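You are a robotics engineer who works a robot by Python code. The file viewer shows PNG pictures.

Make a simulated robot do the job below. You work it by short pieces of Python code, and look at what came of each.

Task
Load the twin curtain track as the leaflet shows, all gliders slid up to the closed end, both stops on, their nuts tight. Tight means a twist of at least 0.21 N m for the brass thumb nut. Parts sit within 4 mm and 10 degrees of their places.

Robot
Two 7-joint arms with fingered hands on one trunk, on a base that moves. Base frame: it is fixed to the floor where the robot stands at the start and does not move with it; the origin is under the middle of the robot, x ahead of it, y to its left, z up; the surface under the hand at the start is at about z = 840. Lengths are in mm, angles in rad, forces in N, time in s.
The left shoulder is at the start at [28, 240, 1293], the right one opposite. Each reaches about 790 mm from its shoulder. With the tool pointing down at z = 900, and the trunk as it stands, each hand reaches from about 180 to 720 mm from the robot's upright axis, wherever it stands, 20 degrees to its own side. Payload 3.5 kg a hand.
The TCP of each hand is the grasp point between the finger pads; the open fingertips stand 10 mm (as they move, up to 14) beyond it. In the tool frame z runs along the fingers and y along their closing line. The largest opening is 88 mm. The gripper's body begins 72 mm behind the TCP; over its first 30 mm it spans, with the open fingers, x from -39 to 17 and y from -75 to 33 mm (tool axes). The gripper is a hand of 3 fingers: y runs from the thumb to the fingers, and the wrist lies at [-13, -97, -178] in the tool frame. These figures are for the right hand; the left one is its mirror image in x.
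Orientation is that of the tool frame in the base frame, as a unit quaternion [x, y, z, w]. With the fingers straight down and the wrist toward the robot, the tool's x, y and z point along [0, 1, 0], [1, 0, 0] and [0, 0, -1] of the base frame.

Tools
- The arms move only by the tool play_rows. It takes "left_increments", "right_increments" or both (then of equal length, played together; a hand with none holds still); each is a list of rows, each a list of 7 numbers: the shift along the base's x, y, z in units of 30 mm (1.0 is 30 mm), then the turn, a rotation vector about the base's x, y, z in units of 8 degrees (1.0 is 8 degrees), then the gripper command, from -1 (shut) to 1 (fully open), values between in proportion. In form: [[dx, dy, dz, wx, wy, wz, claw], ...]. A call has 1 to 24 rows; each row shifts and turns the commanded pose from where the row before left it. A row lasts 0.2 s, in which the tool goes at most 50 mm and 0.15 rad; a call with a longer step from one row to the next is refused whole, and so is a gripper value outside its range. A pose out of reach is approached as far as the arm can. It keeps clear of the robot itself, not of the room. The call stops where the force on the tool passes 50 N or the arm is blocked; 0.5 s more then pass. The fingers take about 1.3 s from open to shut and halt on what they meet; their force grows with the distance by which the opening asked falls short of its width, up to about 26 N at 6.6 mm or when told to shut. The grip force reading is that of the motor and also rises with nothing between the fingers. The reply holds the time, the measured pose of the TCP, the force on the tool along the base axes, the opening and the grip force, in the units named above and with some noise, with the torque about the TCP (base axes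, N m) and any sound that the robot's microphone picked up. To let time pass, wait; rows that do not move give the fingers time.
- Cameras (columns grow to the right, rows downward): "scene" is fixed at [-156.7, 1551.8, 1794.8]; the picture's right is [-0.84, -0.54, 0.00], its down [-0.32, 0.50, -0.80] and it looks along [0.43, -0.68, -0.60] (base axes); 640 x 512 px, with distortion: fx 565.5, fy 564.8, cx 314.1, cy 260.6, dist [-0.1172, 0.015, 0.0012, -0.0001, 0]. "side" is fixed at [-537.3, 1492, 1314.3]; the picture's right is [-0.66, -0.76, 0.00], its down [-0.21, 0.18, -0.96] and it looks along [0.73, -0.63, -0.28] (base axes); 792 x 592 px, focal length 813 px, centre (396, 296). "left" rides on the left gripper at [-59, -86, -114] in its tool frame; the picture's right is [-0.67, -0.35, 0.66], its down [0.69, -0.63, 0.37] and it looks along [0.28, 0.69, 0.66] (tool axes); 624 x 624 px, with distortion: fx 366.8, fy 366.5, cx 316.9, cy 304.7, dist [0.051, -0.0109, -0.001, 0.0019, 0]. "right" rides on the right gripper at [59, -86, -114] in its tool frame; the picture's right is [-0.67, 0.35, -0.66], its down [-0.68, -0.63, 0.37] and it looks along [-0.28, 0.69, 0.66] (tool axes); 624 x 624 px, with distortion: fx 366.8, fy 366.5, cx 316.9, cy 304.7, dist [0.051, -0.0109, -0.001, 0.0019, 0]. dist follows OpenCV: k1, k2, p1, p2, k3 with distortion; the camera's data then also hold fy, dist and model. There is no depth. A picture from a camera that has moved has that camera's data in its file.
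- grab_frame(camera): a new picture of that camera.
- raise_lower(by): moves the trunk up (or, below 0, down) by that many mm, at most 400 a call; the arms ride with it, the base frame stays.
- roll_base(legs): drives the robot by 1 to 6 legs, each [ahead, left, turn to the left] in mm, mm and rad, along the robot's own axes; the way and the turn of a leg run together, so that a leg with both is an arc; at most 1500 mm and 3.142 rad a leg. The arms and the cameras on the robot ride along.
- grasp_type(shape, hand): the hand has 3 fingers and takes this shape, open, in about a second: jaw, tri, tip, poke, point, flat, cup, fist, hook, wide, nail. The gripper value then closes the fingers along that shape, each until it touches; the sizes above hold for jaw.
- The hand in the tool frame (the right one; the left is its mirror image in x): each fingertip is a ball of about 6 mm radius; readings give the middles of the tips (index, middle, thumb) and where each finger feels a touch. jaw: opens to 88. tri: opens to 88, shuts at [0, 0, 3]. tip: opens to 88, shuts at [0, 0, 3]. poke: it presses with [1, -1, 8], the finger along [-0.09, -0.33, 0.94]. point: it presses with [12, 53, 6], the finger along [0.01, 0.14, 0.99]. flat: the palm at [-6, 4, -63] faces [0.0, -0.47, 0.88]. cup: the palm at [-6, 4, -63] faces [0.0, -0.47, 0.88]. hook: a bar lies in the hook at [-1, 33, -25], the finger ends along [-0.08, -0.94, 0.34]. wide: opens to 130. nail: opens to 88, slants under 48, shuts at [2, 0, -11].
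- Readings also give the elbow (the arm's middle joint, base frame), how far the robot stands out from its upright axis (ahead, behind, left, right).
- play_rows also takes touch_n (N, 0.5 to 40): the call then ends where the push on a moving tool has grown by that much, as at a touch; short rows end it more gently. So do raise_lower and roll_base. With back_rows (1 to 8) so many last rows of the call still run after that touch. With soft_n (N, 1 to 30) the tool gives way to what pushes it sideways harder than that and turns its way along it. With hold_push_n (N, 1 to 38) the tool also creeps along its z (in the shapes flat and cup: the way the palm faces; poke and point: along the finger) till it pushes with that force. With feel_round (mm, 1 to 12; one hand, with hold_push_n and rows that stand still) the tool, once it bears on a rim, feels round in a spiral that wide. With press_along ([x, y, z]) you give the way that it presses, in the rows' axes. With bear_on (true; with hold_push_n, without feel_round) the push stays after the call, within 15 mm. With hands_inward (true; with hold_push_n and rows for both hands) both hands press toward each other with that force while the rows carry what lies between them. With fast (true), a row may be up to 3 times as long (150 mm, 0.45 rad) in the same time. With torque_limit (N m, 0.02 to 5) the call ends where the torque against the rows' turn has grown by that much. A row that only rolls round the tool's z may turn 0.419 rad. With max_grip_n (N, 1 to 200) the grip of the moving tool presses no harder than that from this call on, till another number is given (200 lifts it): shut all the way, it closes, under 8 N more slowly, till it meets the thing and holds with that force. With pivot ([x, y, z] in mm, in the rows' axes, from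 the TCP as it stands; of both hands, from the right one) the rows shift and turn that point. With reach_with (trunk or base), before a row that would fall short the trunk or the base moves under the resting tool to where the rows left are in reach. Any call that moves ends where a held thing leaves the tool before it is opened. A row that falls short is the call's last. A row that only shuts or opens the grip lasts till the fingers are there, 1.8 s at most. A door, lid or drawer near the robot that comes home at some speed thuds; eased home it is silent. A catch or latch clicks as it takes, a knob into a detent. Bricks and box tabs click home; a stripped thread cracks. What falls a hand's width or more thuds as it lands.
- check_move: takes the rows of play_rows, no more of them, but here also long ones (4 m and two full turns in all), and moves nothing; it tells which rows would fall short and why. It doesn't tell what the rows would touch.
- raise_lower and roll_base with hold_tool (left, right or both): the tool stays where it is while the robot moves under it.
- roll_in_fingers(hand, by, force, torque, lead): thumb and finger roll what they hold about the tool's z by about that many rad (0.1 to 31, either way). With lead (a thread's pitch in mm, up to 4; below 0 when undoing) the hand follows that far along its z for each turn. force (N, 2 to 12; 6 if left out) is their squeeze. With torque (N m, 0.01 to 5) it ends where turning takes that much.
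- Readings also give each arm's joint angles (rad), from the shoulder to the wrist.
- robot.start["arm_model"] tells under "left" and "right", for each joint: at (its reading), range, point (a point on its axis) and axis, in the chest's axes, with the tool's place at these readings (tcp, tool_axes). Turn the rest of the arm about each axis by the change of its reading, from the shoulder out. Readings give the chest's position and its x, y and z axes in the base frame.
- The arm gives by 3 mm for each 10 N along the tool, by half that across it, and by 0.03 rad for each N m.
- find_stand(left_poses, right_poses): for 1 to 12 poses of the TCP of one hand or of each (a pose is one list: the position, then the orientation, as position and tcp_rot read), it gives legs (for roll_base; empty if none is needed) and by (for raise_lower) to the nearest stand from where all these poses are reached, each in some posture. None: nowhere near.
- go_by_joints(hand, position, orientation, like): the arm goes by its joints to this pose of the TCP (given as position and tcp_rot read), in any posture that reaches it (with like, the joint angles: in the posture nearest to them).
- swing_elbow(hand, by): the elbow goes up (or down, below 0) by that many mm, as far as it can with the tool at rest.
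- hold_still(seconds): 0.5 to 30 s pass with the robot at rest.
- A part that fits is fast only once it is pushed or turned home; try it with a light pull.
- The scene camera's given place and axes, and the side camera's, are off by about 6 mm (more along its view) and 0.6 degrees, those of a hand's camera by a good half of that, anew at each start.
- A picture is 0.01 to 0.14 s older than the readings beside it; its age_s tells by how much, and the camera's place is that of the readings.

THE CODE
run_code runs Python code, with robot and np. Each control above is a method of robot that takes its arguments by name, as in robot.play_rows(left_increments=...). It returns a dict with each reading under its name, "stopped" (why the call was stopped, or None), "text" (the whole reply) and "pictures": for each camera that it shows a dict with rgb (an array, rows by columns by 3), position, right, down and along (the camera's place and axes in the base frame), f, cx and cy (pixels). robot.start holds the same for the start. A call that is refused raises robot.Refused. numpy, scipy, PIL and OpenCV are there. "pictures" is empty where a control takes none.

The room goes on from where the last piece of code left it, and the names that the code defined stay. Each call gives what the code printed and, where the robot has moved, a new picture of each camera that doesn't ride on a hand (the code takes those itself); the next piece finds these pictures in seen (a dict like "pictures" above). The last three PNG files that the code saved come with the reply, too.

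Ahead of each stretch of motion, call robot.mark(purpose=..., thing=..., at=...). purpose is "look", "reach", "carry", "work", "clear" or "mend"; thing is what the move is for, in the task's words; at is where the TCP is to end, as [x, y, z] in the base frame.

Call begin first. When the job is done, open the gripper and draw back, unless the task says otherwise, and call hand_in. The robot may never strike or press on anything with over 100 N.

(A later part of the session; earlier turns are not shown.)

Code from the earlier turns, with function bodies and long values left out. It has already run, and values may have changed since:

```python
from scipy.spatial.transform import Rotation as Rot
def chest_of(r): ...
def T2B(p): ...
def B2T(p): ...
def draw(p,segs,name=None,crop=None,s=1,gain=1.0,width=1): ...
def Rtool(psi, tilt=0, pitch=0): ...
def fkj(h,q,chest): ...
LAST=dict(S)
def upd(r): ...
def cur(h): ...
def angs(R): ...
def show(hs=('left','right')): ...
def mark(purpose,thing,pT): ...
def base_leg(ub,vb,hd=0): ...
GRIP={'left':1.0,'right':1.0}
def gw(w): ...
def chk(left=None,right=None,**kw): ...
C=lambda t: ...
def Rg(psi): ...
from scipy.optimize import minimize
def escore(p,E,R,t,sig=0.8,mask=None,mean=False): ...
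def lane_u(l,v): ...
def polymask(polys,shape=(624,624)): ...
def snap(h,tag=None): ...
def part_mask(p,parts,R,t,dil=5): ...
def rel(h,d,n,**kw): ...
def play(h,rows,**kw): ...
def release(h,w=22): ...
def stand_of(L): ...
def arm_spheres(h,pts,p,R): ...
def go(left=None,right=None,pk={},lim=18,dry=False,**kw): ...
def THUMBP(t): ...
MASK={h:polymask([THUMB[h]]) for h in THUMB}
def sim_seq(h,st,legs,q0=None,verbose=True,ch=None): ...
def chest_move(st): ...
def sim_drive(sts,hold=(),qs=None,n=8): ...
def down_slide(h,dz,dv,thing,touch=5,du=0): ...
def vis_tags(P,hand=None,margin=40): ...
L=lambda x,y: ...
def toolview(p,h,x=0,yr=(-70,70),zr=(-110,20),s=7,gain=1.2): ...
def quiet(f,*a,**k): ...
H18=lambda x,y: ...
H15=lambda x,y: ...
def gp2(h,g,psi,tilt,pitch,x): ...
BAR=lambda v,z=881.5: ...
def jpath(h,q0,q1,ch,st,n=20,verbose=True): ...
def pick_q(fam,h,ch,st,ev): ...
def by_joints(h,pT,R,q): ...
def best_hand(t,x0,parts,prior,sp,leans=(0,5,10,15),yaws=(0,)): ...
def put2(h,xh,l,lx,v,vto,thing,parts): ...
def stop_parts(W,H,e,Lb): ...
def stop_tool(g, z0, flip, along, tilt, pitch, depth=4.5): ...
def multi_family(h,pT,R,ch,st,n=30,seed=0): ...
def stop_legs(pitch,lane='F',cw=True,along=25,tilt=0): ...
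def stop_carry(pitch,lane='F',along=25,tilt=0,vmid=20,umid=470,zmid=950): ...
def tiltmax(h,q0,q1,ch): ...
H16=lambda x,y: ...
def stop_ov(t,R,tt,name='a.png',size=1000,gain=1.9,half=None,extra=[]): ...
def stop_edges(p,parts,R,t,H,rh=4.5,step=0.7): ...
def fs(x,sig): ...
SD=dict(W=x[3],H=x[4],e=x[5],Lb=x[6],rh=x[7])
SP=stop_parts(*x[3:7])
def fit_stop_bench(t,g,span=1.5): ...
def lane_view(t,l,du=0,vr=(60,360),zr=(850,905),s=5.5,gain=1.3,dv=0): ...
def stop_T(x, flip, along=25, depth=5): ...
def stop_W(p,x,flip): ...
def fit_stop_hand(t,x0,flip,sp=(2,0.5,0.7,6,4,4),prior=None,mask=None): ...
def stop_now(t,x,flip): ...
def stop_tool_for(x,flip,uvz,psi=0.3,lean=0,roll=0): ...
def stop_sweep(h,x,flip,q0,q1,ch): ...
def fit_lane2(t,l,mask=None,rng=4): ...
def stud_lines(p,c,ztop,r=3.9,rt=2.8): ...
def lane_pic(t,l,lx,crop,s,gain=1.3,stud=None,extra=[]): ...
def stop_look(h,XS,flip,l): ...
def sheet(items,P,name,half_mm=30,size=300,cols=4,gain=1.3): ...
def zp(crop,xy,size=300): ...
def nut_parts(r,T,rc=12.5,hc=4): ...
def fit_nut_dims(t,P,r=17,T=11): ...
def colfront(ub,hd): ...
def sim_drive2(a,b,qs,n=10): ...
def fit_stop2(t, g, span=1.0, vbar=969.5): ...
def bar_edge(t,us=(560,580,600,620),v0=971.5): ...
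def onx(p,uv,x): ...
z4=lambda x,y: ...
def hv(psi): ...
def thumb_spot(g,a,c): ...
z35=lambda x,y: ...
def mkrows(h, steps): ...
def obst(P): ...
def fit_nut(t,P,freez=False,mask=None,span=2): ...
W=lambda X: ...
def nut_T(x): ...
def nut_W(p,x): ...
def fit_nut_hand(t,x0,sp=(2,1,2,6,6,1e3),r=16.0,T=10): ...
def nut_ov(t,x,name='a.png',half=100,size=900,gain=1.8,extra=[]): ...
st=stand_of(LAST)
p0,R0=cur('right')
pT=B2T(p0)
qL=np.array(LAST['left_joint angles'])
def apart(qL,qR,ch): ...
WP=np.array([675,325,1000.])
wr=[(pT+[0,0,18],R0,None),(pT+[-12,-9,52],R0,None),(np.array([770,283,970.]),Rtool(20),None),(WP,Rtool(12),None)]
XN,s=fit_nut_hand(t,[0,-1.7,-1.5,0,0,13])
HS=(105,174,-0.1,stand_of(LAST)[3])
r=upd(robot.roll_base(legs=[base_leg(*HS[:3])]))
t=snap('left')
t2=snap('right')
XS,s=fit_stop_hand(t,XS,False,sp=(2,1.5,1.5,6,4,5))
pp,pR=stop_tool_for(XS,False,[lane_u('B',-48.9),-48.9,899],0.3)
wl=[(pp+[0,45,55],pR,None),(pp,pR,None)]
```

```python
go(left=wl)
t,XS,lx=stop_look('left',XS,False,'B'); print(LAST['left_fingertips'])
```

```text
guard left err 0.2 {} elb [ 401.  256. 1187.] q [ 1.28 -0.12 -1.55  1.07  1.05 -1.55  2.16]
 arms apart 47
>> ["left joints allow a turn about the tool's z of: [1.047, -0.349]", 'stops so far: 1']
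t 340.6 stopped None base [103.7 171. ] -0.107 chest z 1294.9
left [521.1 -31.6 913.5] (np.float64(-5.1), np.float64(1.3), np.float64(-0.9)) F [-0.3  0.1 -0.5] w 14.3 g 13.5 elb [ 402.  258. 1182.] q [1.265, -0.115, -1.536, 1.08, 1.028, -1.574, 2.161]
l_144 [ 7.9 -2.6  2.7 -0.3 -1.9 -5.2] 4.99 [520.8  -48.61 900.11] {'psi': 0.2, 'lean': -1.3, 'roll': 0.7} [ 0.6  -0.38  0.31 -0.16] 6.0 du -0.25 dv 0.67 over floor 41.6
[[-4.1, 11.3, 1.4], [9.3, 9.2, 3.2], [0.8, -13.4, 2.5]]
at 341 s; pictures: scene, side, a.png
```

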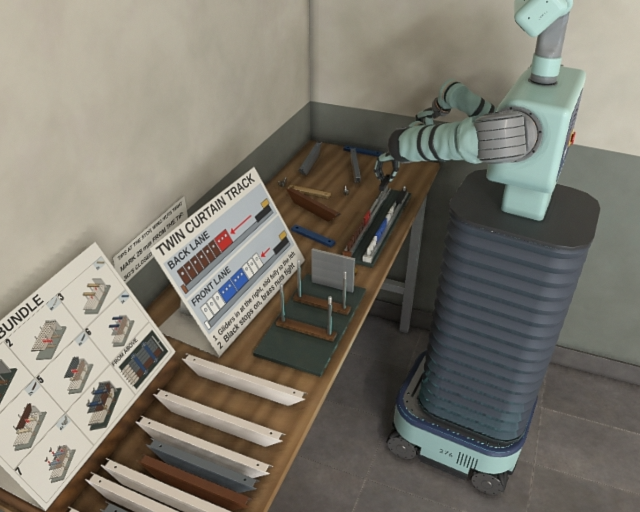

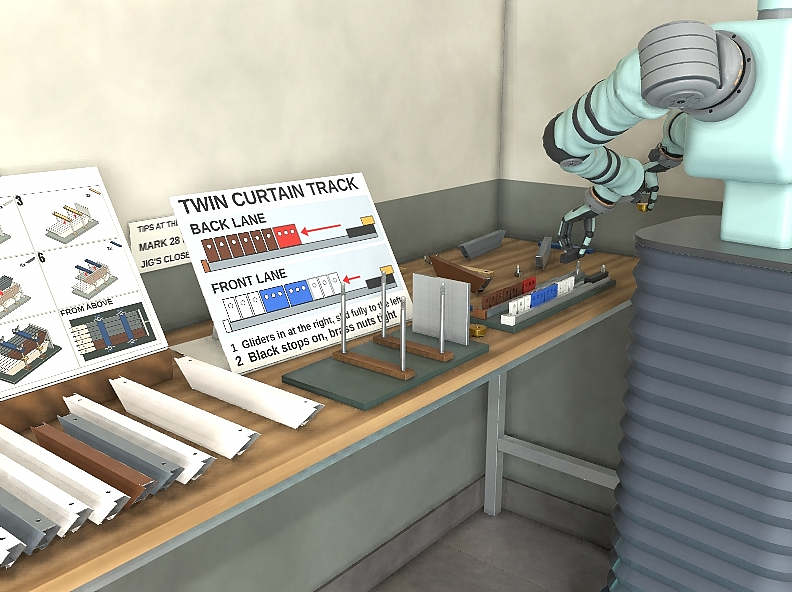

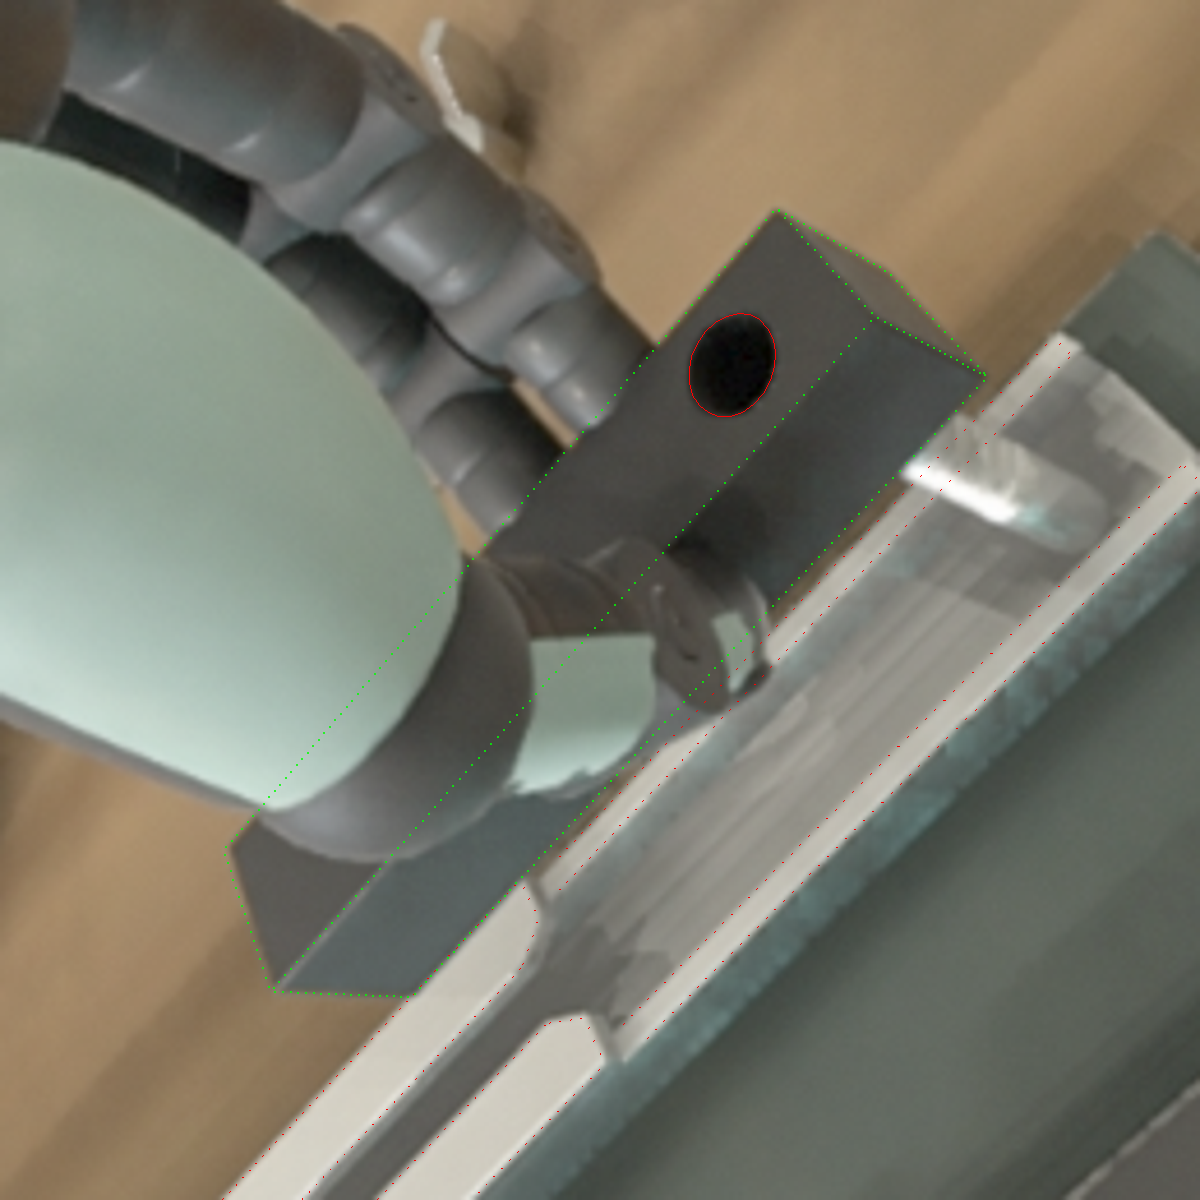

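```python
rows=mkrows('left',[((0.25,-0.65,-4),0,0)]+[((0,0,-4),0,0)]*6)
for r_ in rows: r_[6]=-1.
r=play('left',rows,touch_n=4)
t,XS,lx=stop_look('left',XS,False,'B')
```

```text
>> ['stops so far: 1']
t 342.5 stopped None base [103.7 171. ] -0.107 chest z 1293.6
left [522.5 -30.3 885.1] (np.float64(-5.1), np.float64(1.3), np.float64(-0.9)) F [ 0.4 -1.1 -0.8] w 13.5 g 13.5 elb [ 389.  253. 1173.] q [1.239, -0.155, -1.597, 0.986, 0.99, -1.478, 2.143]
l_145 [ 6.8 -3.3  3.  -0.6 -1.6 -9.3] 4.54 [521.57 -49.01 870.08] {'psi': 4.3, 'lean': -1.7, 'roll': 0.4} [-0.85  1.42  0.17 -0.21] 6.1 du 1.97 dv -1.53 over floor 11.7
at 342 s; pictures: scene, side, a.png
```

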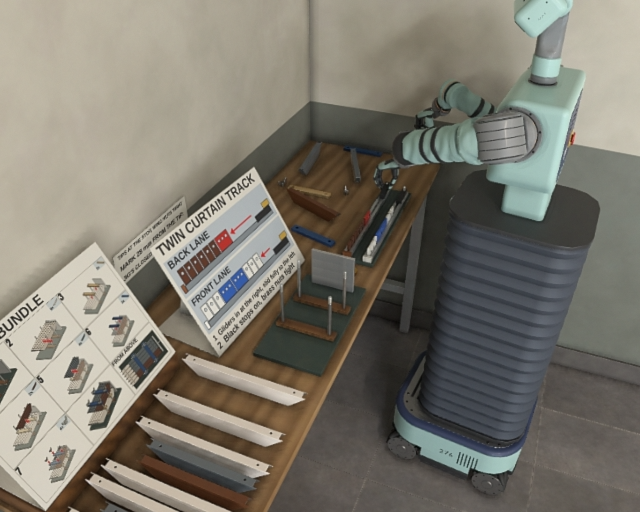

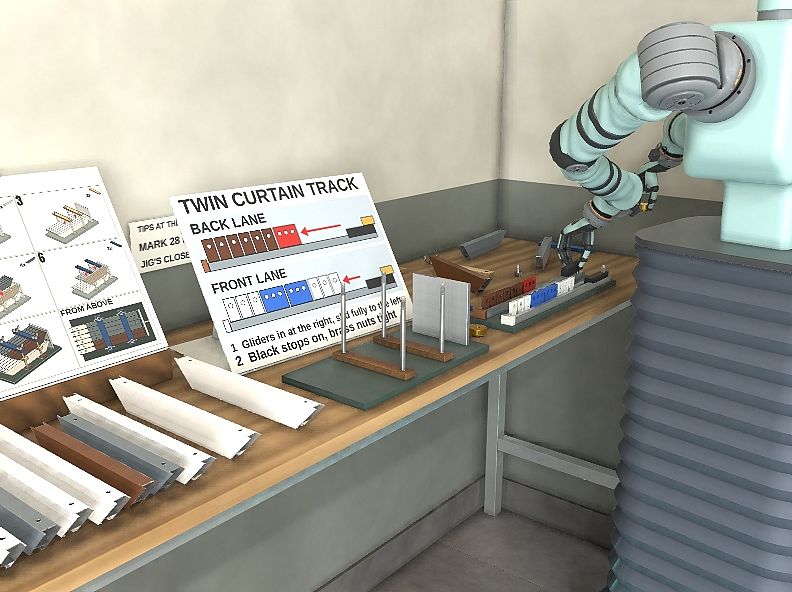

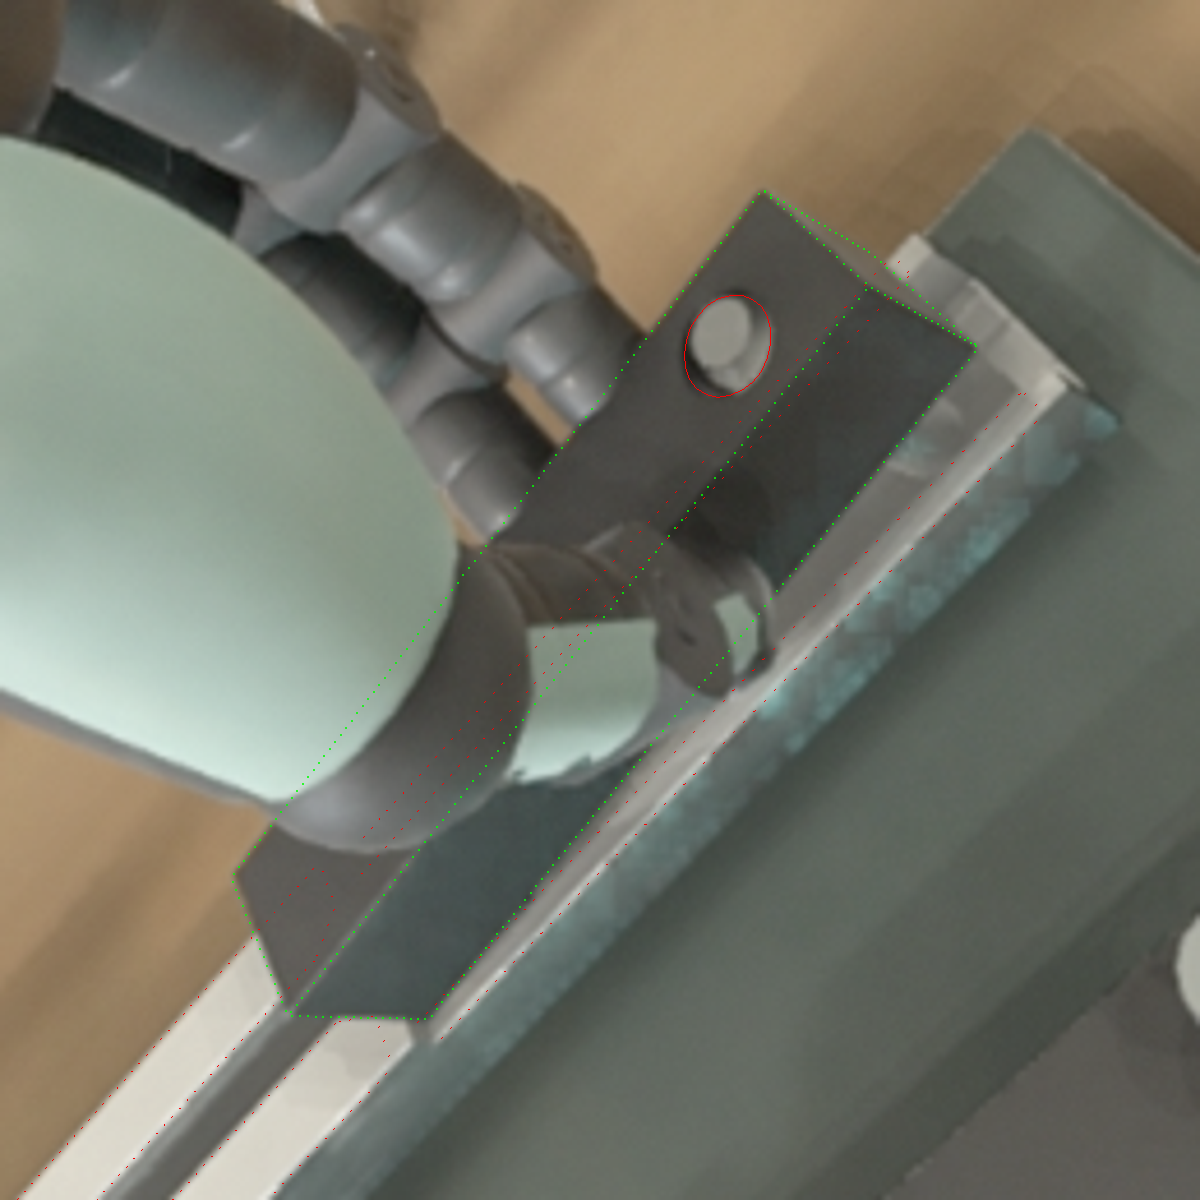

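```python
def turn_about(h,c,deg,n,dz=0,**kw):
    p0,_=cur(h); d=B2T(p0)-np.array([c[0],c[1],0]); d[2]=0; dp=Rot.from_euler('z',deg,degrees=True).apply(d)-d+[0,0,dz]
    return play(h,[[*map(float,T2B(dp)/30/n),0,0,float(deg/8/n),GRIP[h]]]*n,**kw)
pT=B2T(cur('left')[0]); hole=pT+[-0.8,-18,0]
r=turn_about('left',hole,-4.0,2,dz=-1.5)
t,XS,lx=stop_look('left',XS,False,'B'); print(LAST['left_fingertips'],LAST['left_touch'])
```

```text
>> ['stops so far: 1']
t 343.3 stopped None base [103.7 171. ] -0.107 chest z 1293.6
left [523.3 -31.6 884.6] (np.float64(-9.1), np.float64(1.4), np.float64(-0.7)) F [ 0.4 -1.8 -0.6] w 13.6 g 14.2 elb [ 395.  257. 1175.] q [1.241, -0.131, -1.607, 1.016, 0.969, -1.424, 2.077]
l_146 [ 6.9 -3.2  2.8 -0.3 -1.2 -8.5] 4.26 [520.82 -49.12 867.94] {'psi': -0.6, 'lean': -1.2, 'roll': -0.1} [-0.95 -1.62 -0.43 -0.24] 5.8 du 1.31 dv 1.40 over floor 10.2
[[-4.9, 11.1, 2.1], [9.3, 9.2, 3.2], [0.0, -13.0, 1.6]] [[-4.8, 7.3, 2.2], [8.9, 6.6, 3.2], [0.4, -9.0, 1.6]]
at 343 s; pictures: scene, side, a.png
```

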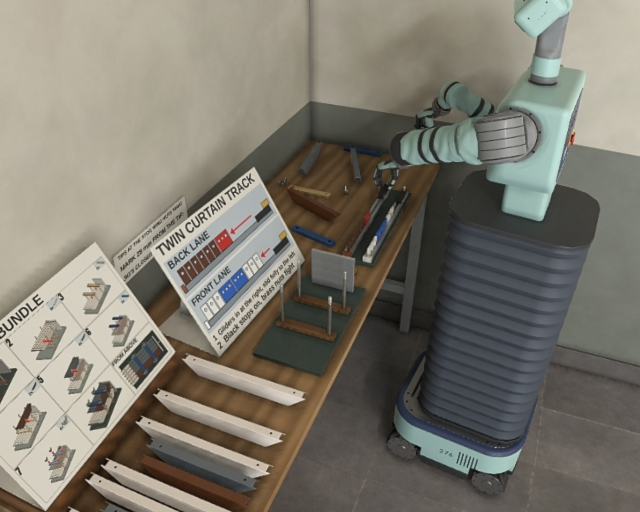

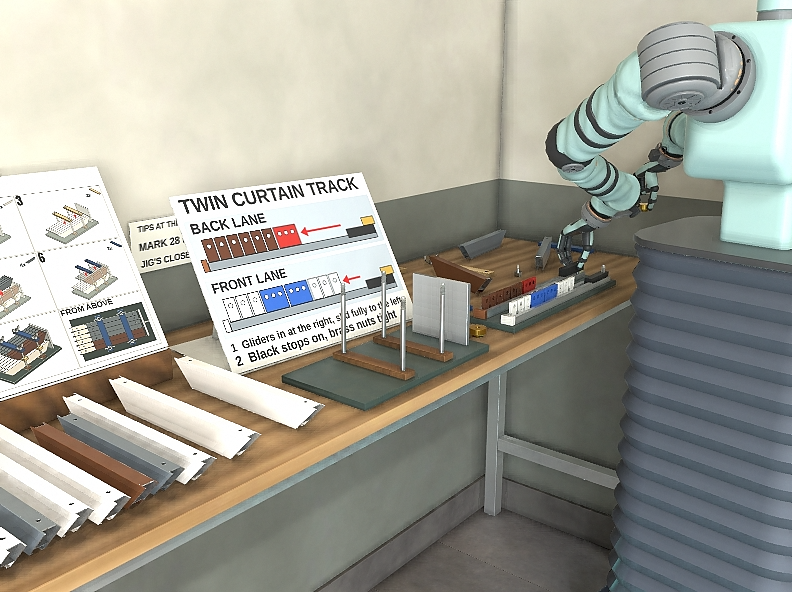

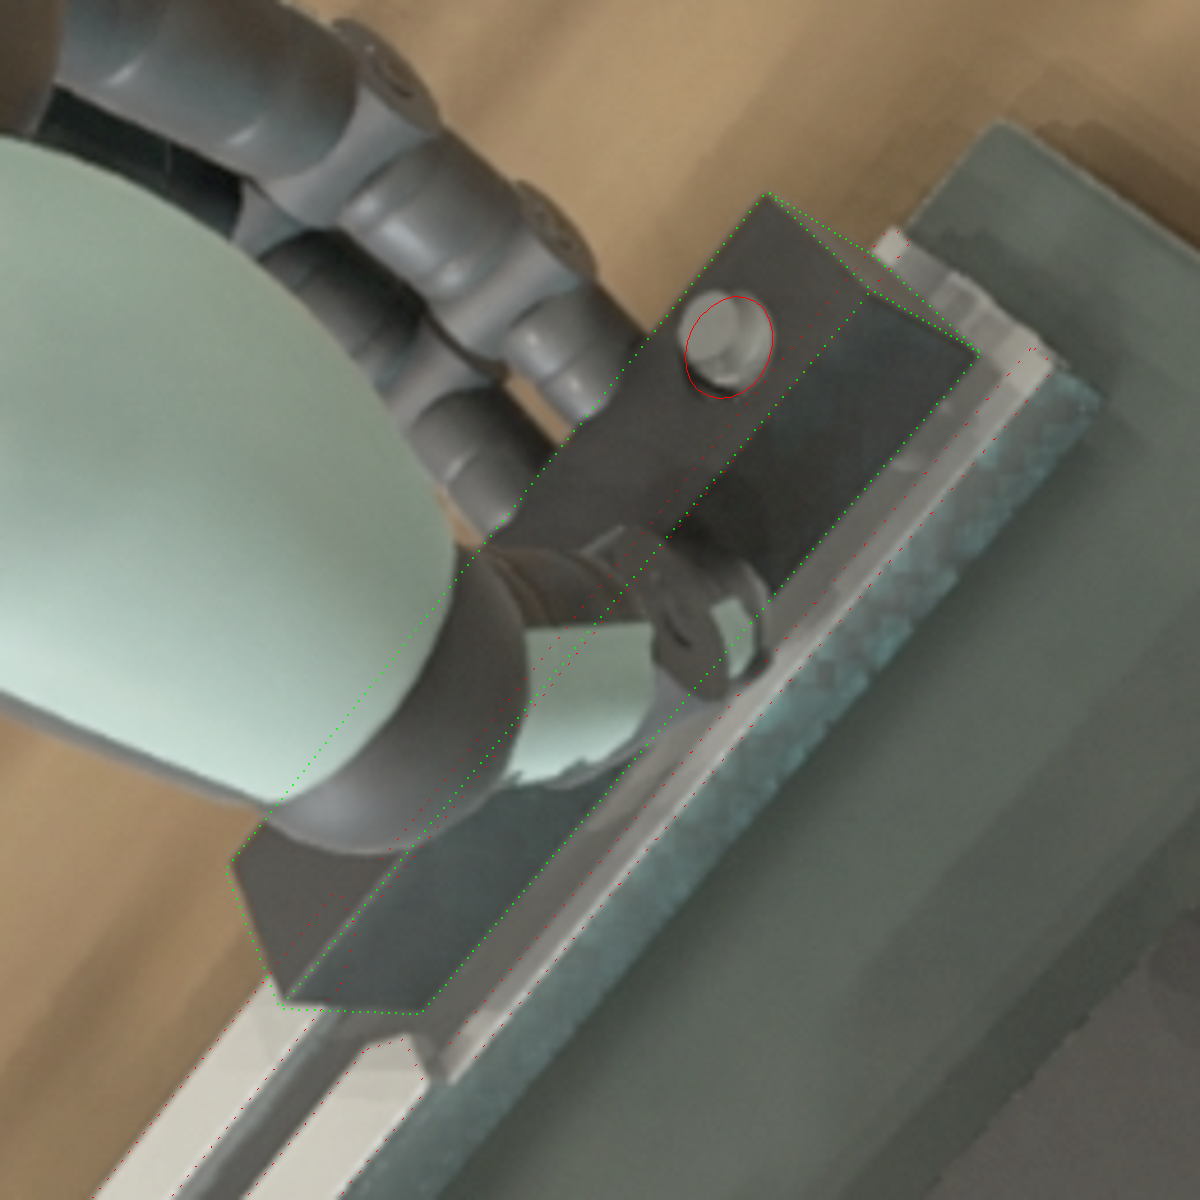

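```python
rows=mkrows('left',[((-0.1,-0.4,-2.3),0.4,0)]+[((0,0,-2.3),0,0)]*5)
for r_ in rows: r_[6]=-1.
r=play('left',rows,touch_n=3)
t,XS,lx=stop_look('left',XS,False,'B'); print(LAST['left_fingertips'],LAST['left_touch'],LAST['left_wrist_torque'])
```

```text
>> ['stops so far: 1']
t 344.6 stopped stopped in row 4 (left hand): the force on the tool changed by as much as was asked; the commanded pose now lies on the row's line, as far along as the tool got base [103.7 171. ] -0.107 chest z 1293.6
left [523.9 -32.  879.5] (np.float64(-8.6), np.float64(1.0), np.float64(-1.1)) F [-0.2 -1.8  1.6] w 13.5 g 13.8 elb [ 393.  255. 1170.] q [1.23, -0.143, -1.611, 0.99, 0.951, -1.407, 2.079]
l_147 [ 7.4 -3.1  2.4 -1.1 -0.  -6.5] 4.36 [523.2  -48.16 864.55] {'psi': -2.2, 'lean': -2.4, 'roll': -0.8} [ 1.43 -0.6   0.18 -0.32] 6.2 du 1.32 dv 1.34 over floor 6.2
[[-5.7, 9.0, 2.1], [9.3, 9.2, 3.2], [0.0, -13.7, 2.1]] [[-5.3, 7.0, 2.0], [9.3, 6.1, 3.6], [1.6, -9.6, 1.9]] [0.03, 0.02, 0.02]
at 345 s; pictures: scene, side, a.png
```

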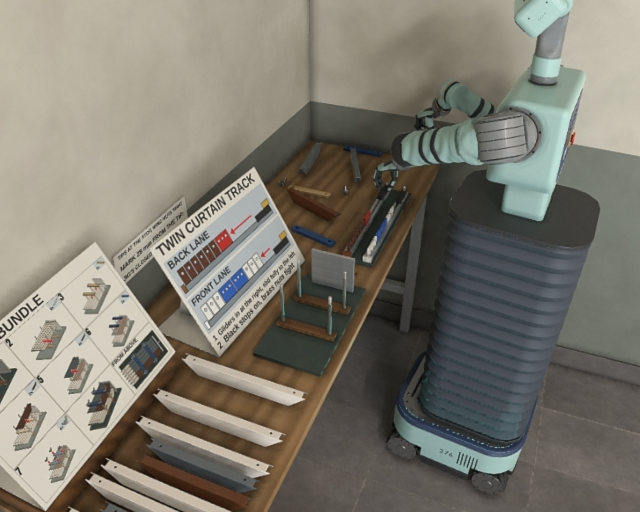

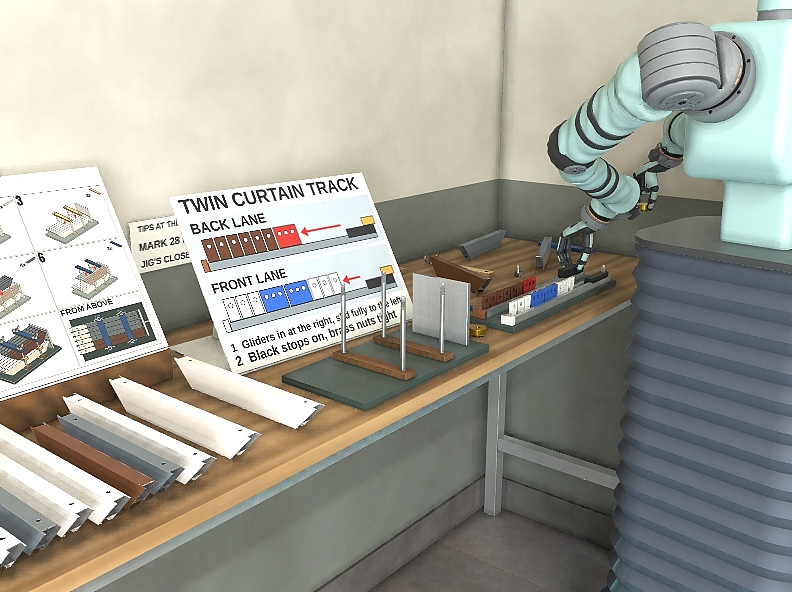

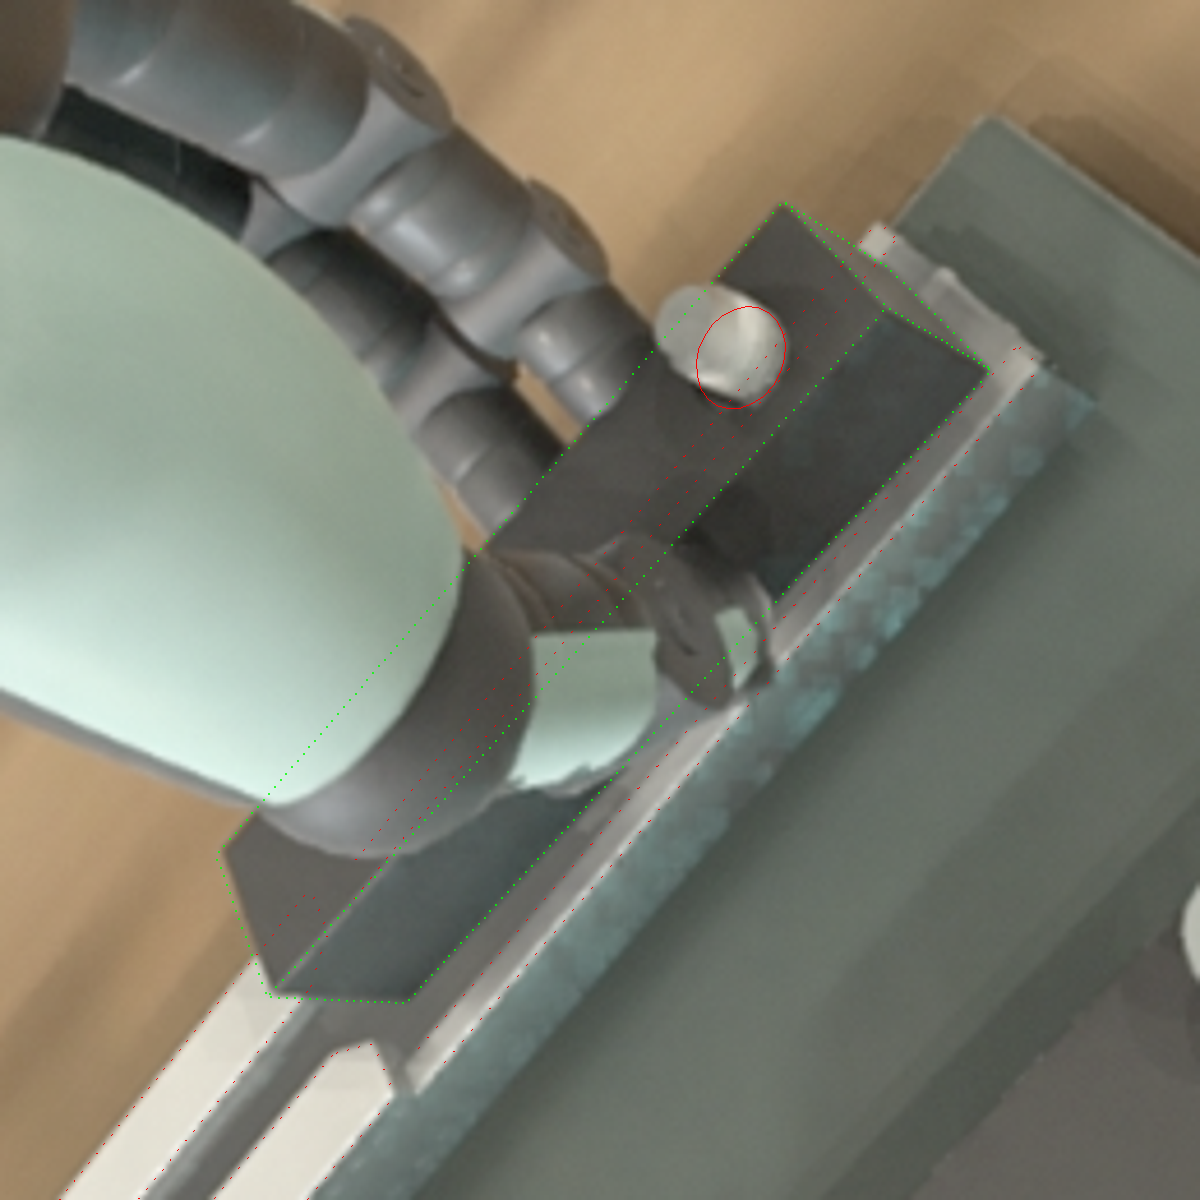

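```python
pT=B2T(cur('left')[0]); hole=pT+[-2,-17.5,0]
r=turn_about('left',hole,2.7,9,hold_push_n=2.5)
print([l for l in r['text'].split('\n')][-4:])
t,XS,lx=stop_look('left',XS,False,'B'); print(LAST['left_fingertips'],LAST['left_touch'],LAST['left_wrist_torque'])
```

```text
>> ['stops so far: 1']
t 346.6 stopped None base [103.7 171.1] -0.107 chest z 1293.6
left [521.7 -31.3 877.7] (np.float64(-5.9), np.float64(1.4), np.float64(-0.8)) F [0.6 0.4 0.1] w 14.0 g 14.0 elb [ 387.  252. 1170.] q [1.223, -0.166, -1.599, 0.956, 0.969, -1.443, 2.107]
['stands out: [479.0, 258.0, 314.0, 497.0]', 'chest position: [53.6, 184.1, 1293.6]', 'chest axes: [[0.9975, 0.0666, -0.0234], [-0.0666, 0.9978, 0.0019], [0.0234, -0.0003, 0.9997]]', 'stops so far: 1']
l_148 [ 7.5 -2.9  2.6 -1.4 -1.  -6.2] 4.13 [521.11 -48.6  862.79] {'psi': 0.1, 'lean': -2.3, 'roll': -0.3} [-0.03  1.7   0.09  0.6 ] 5.9 du 0.69 dv -1.40 over floor 4.5
[[-4.7, 11.0, 1.9], [9.3, 9.2, 3.2], [1.4, -14.1, 1.9]] [[-4.9, 7.3, 2.2], [8.8, 5.4, 3.2], [1.1, -10.5, 2.2]] [-0.03, -0.02, 0.02]
at 347 s; pictures: scene, side, a.png
```

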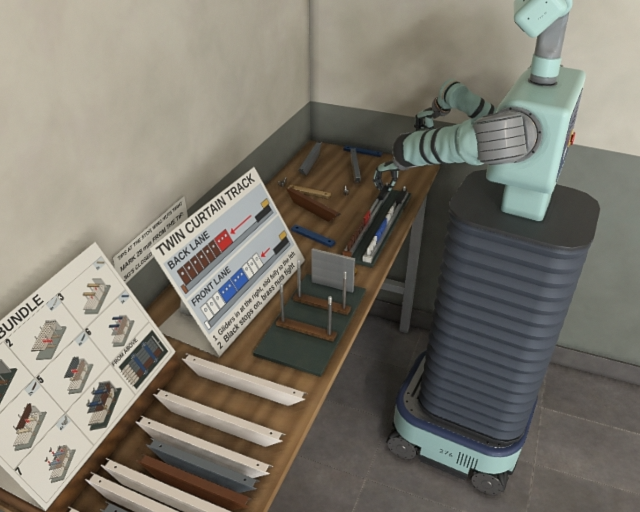

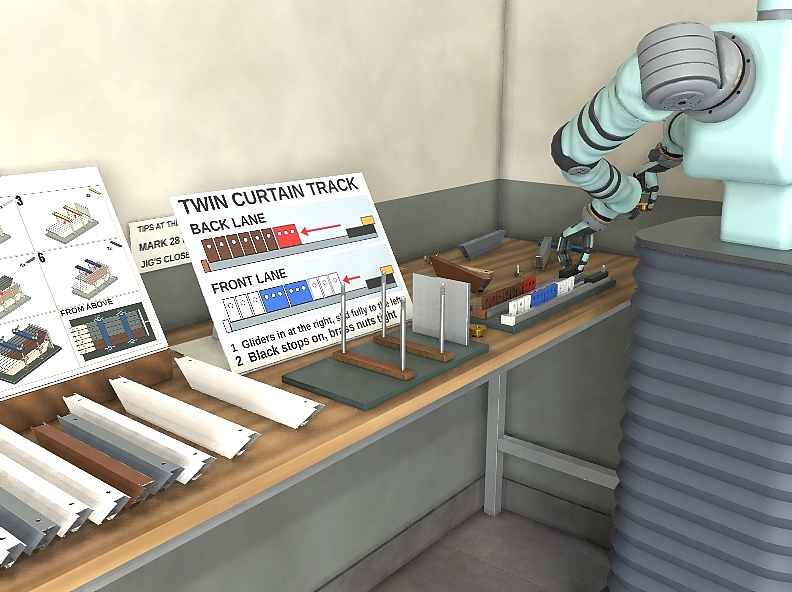

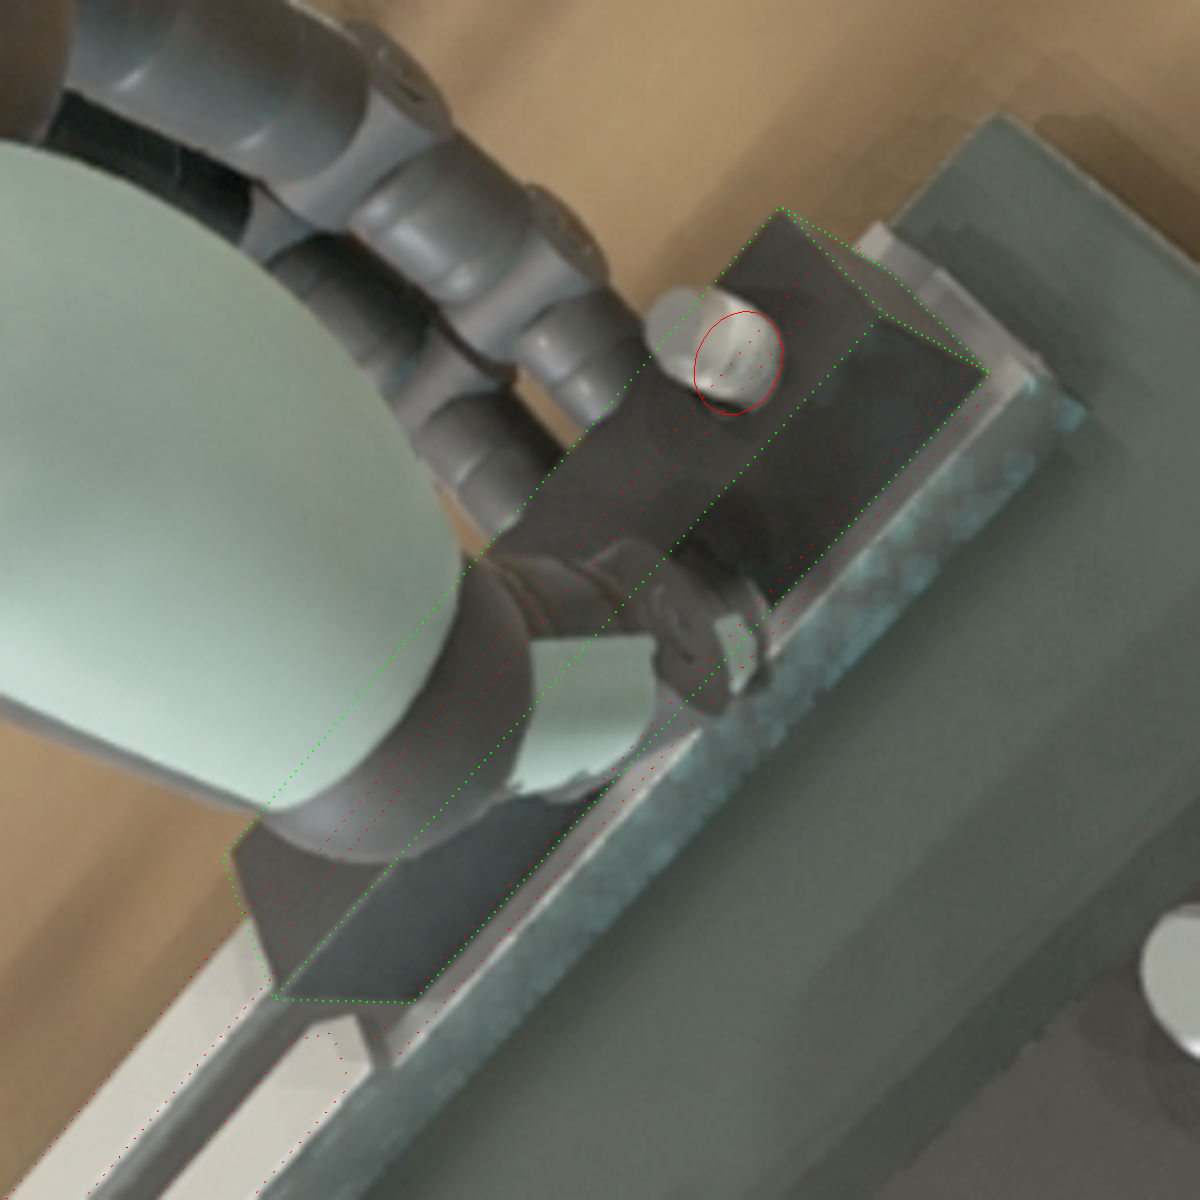

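```python
r=rel('left',[0,0,-11],5,touch_n=4)
t,XS,lx=stop_look('left',XS,False,'B'); print(LAST['left_fingertips'],LAST['left_touch'],LAST['left_wrist_torque'])
```

```text
>> ['stops so far: 1', "stopped in row 5 (left hand): the force on the tool changed by as much as was asked; the commanded pose now lies on the row's line, as far along as the tool got"]
t 348.1 stopped stopped in row 5 (left hand): the force on the tool changed by as much as was asked; the commanded pose now lies on the row's line, as far along as the tool got base [103.7 171. ] -0.107 chest z 1293.6
left [522.8 -32.8 872.8] (np.float64(-6.1), np.float64(1.4), np.float64(-0.8)) F [-0.4 -3.3 -0.9] w 14.0 g 14.0 elb [ 387.  247. 1165.] q [1.211, -0.175, -1.606, 0.935, 0.953, -1.424, 2.1]
l_149 [ 7.2 -2.3  3.3 -4.5 -0.5 -6.5] 3.84 [523.73 -48.7  855.98] {'psi': 0.4, 'lean': -5.3, 'roll': -0.6} [ 0.81 -1.04 -0.87 -0.18] 6.6 du 2.47 dv 1.24 over floor -1.4
[[-4.7, 11.0, 1.9], [9.3, 9.2, 3.2], [-0.4, -14.6, 1.9]] [[-4.9, 6.4, 2.0], [9.2, 6.4, 3.0], [0.8, -10.7, 2.4]] [-0.02, 0.04, -0.01]
at 348 s; pictures: scene, side, a.png
```

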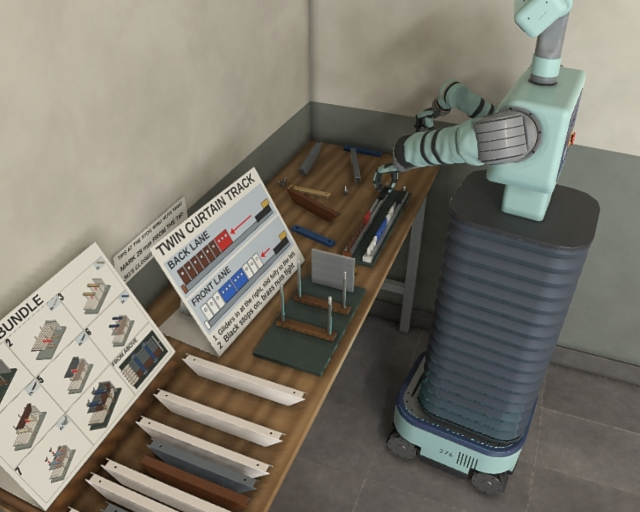

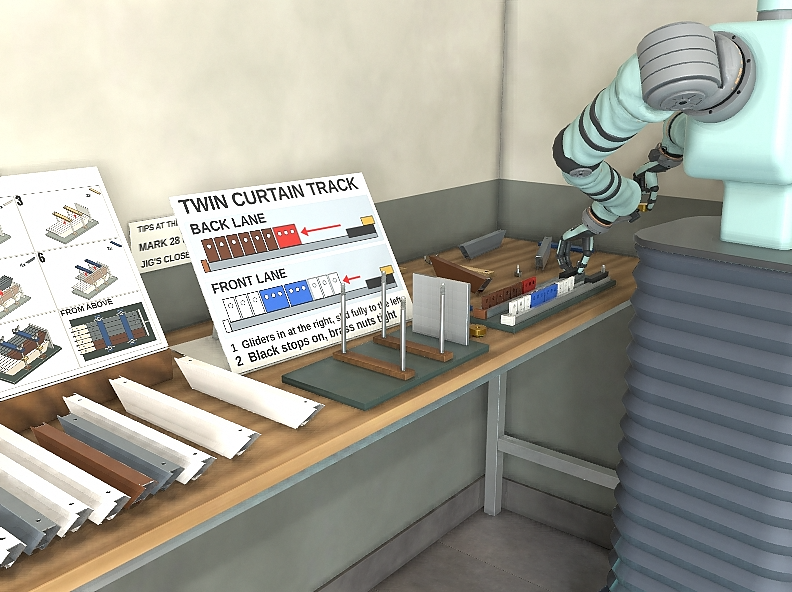

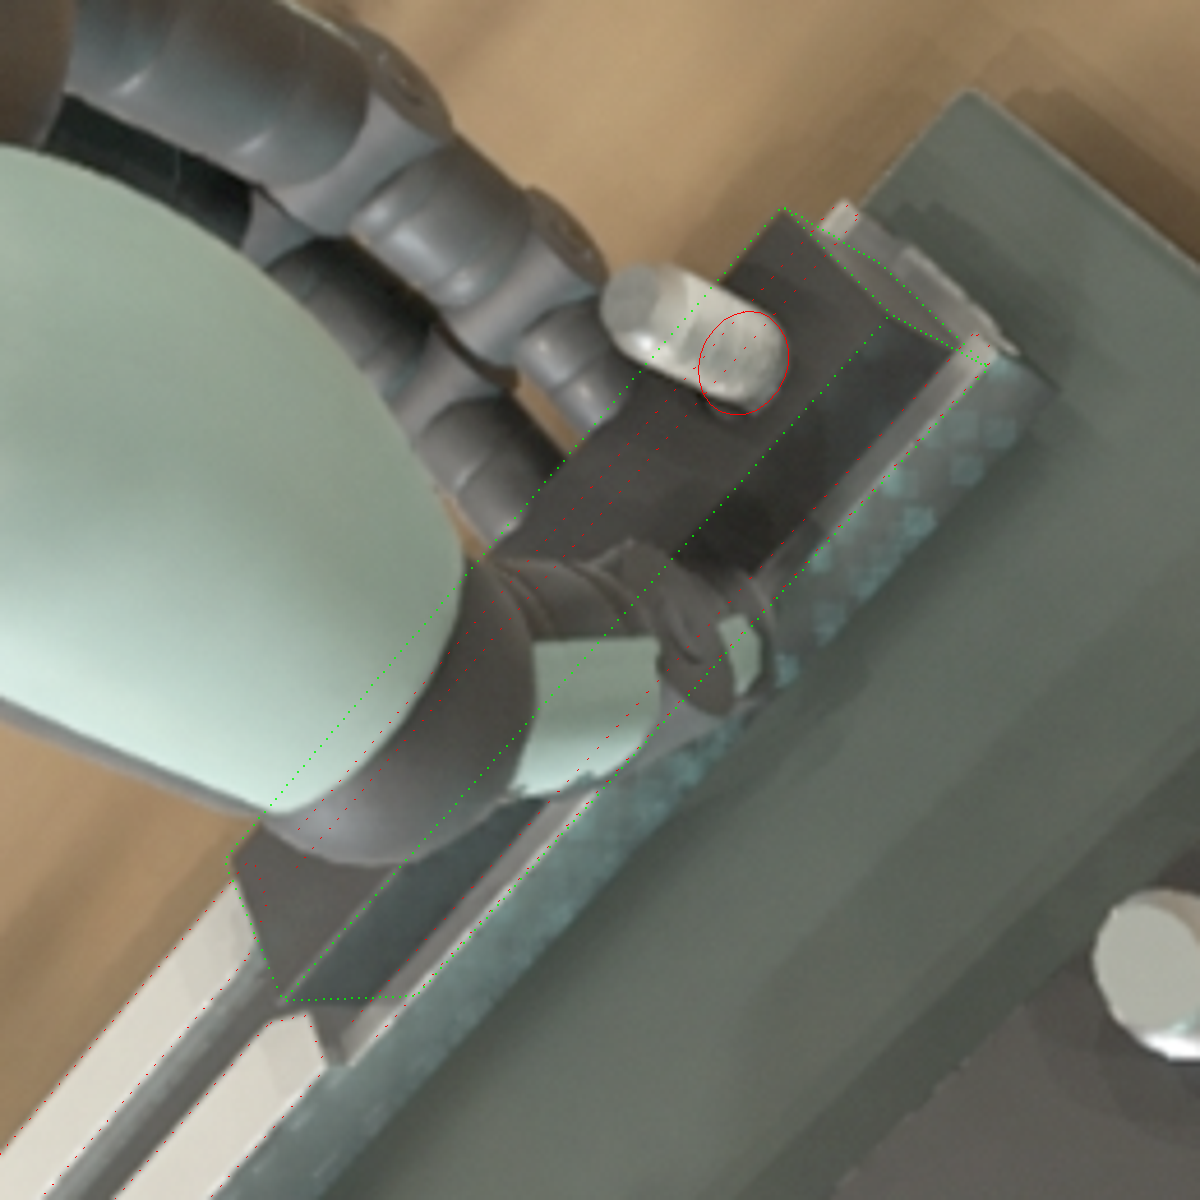

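```python
p0,R0=cur('left'); pT=B2T(p0)
mark('clear','black stop (back lane)',pT+[0,5,55])
release('left',26)
go(left=[(pT+[0,0,25],R0,None),(pT+[0,8,55],R0,None)],pk=dict(vmax=28,blend=8))
t=snap('left'); p=C(t); print(t)
g0=np.array([lane_u('B',-48.9),-48.9,857.0])
lx,s=fit_lane2(t,'B',part_mask(p,SP,Rg(0.3),T2B(g0))); print(lx.round(2),s)
m=MASK['left']&polymask([THUMBP(t)])
for l in 'BF':
    g0=np.array([lane_u(l,-48.9),-48.9,857.0]); x=np.array([g0[0]+lx[0],g0[1]+lx[1],g0[2]+lx[2],0.3])
    for sig in (1.5,0.8):
        E=stop_edges(p,SP,Rg(x[3]),T2B(x[:3]),SD['H'],SD['rh'],0.5); keep=E[0][:,2]>12; E=tuple(e[keep] for e in E)
        f=lambda x:-escore(p,E,Rg(x[3]),T2B(x[:3]),sig,m,True)
        x=minimize(f,x,method='Nelder-Mead',options=dict(initial_simplex=np.vstack([x,x+np.diag([.5,.5,.5,.7])]))).x
    print(l,x.round(2),-f(x),(x[:3]-g0-lx[:3]).round(2))
draw(p,[],'a.png',(260,290,620,620),3.3,1.5)
```

```text
released 25.7 349.3
 guard left err 0.2 {'bench': 70} elb [ 411.  269. 1191.] q [ 1.28 -0.06 -1.52  1.16  1.06 -1.59  2.15]
 arms apart 47
>> ["left joints allow a turn about the tool's z of: [1.047, -0.349]", 'stops so far: 1']
t 350.6 stopped None base [103.7 171. ] -0.107 chest z 1293.6
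left [524.2 -22.3 927.4] (np.float64(-5.9), np.float64(1.3), np.float64(-0.9)) F [ 0.6  0.1 -0.2] w 27.7 g 0.1 elb [ 410.  272. 1186.] q [1.274, -0.059, -1.506, 1.171, 1.047, -1.62, 2.161]
l_150
[ 0.06 -0.33 -0.23 -0.23] 6.86461499825575
B [521.33 -48.81 856.27   1.09] 4.2255673955918835 [ 0.82  0.42 -0.5 ]
F [ 4.6080e+02 -4.9880e+01  8.5638e+02  2.2000e-01] 2.9549709990456474 [ 0.28 -0.66 -0.39]
at 351 s; pictures: scene, side, a.png
```

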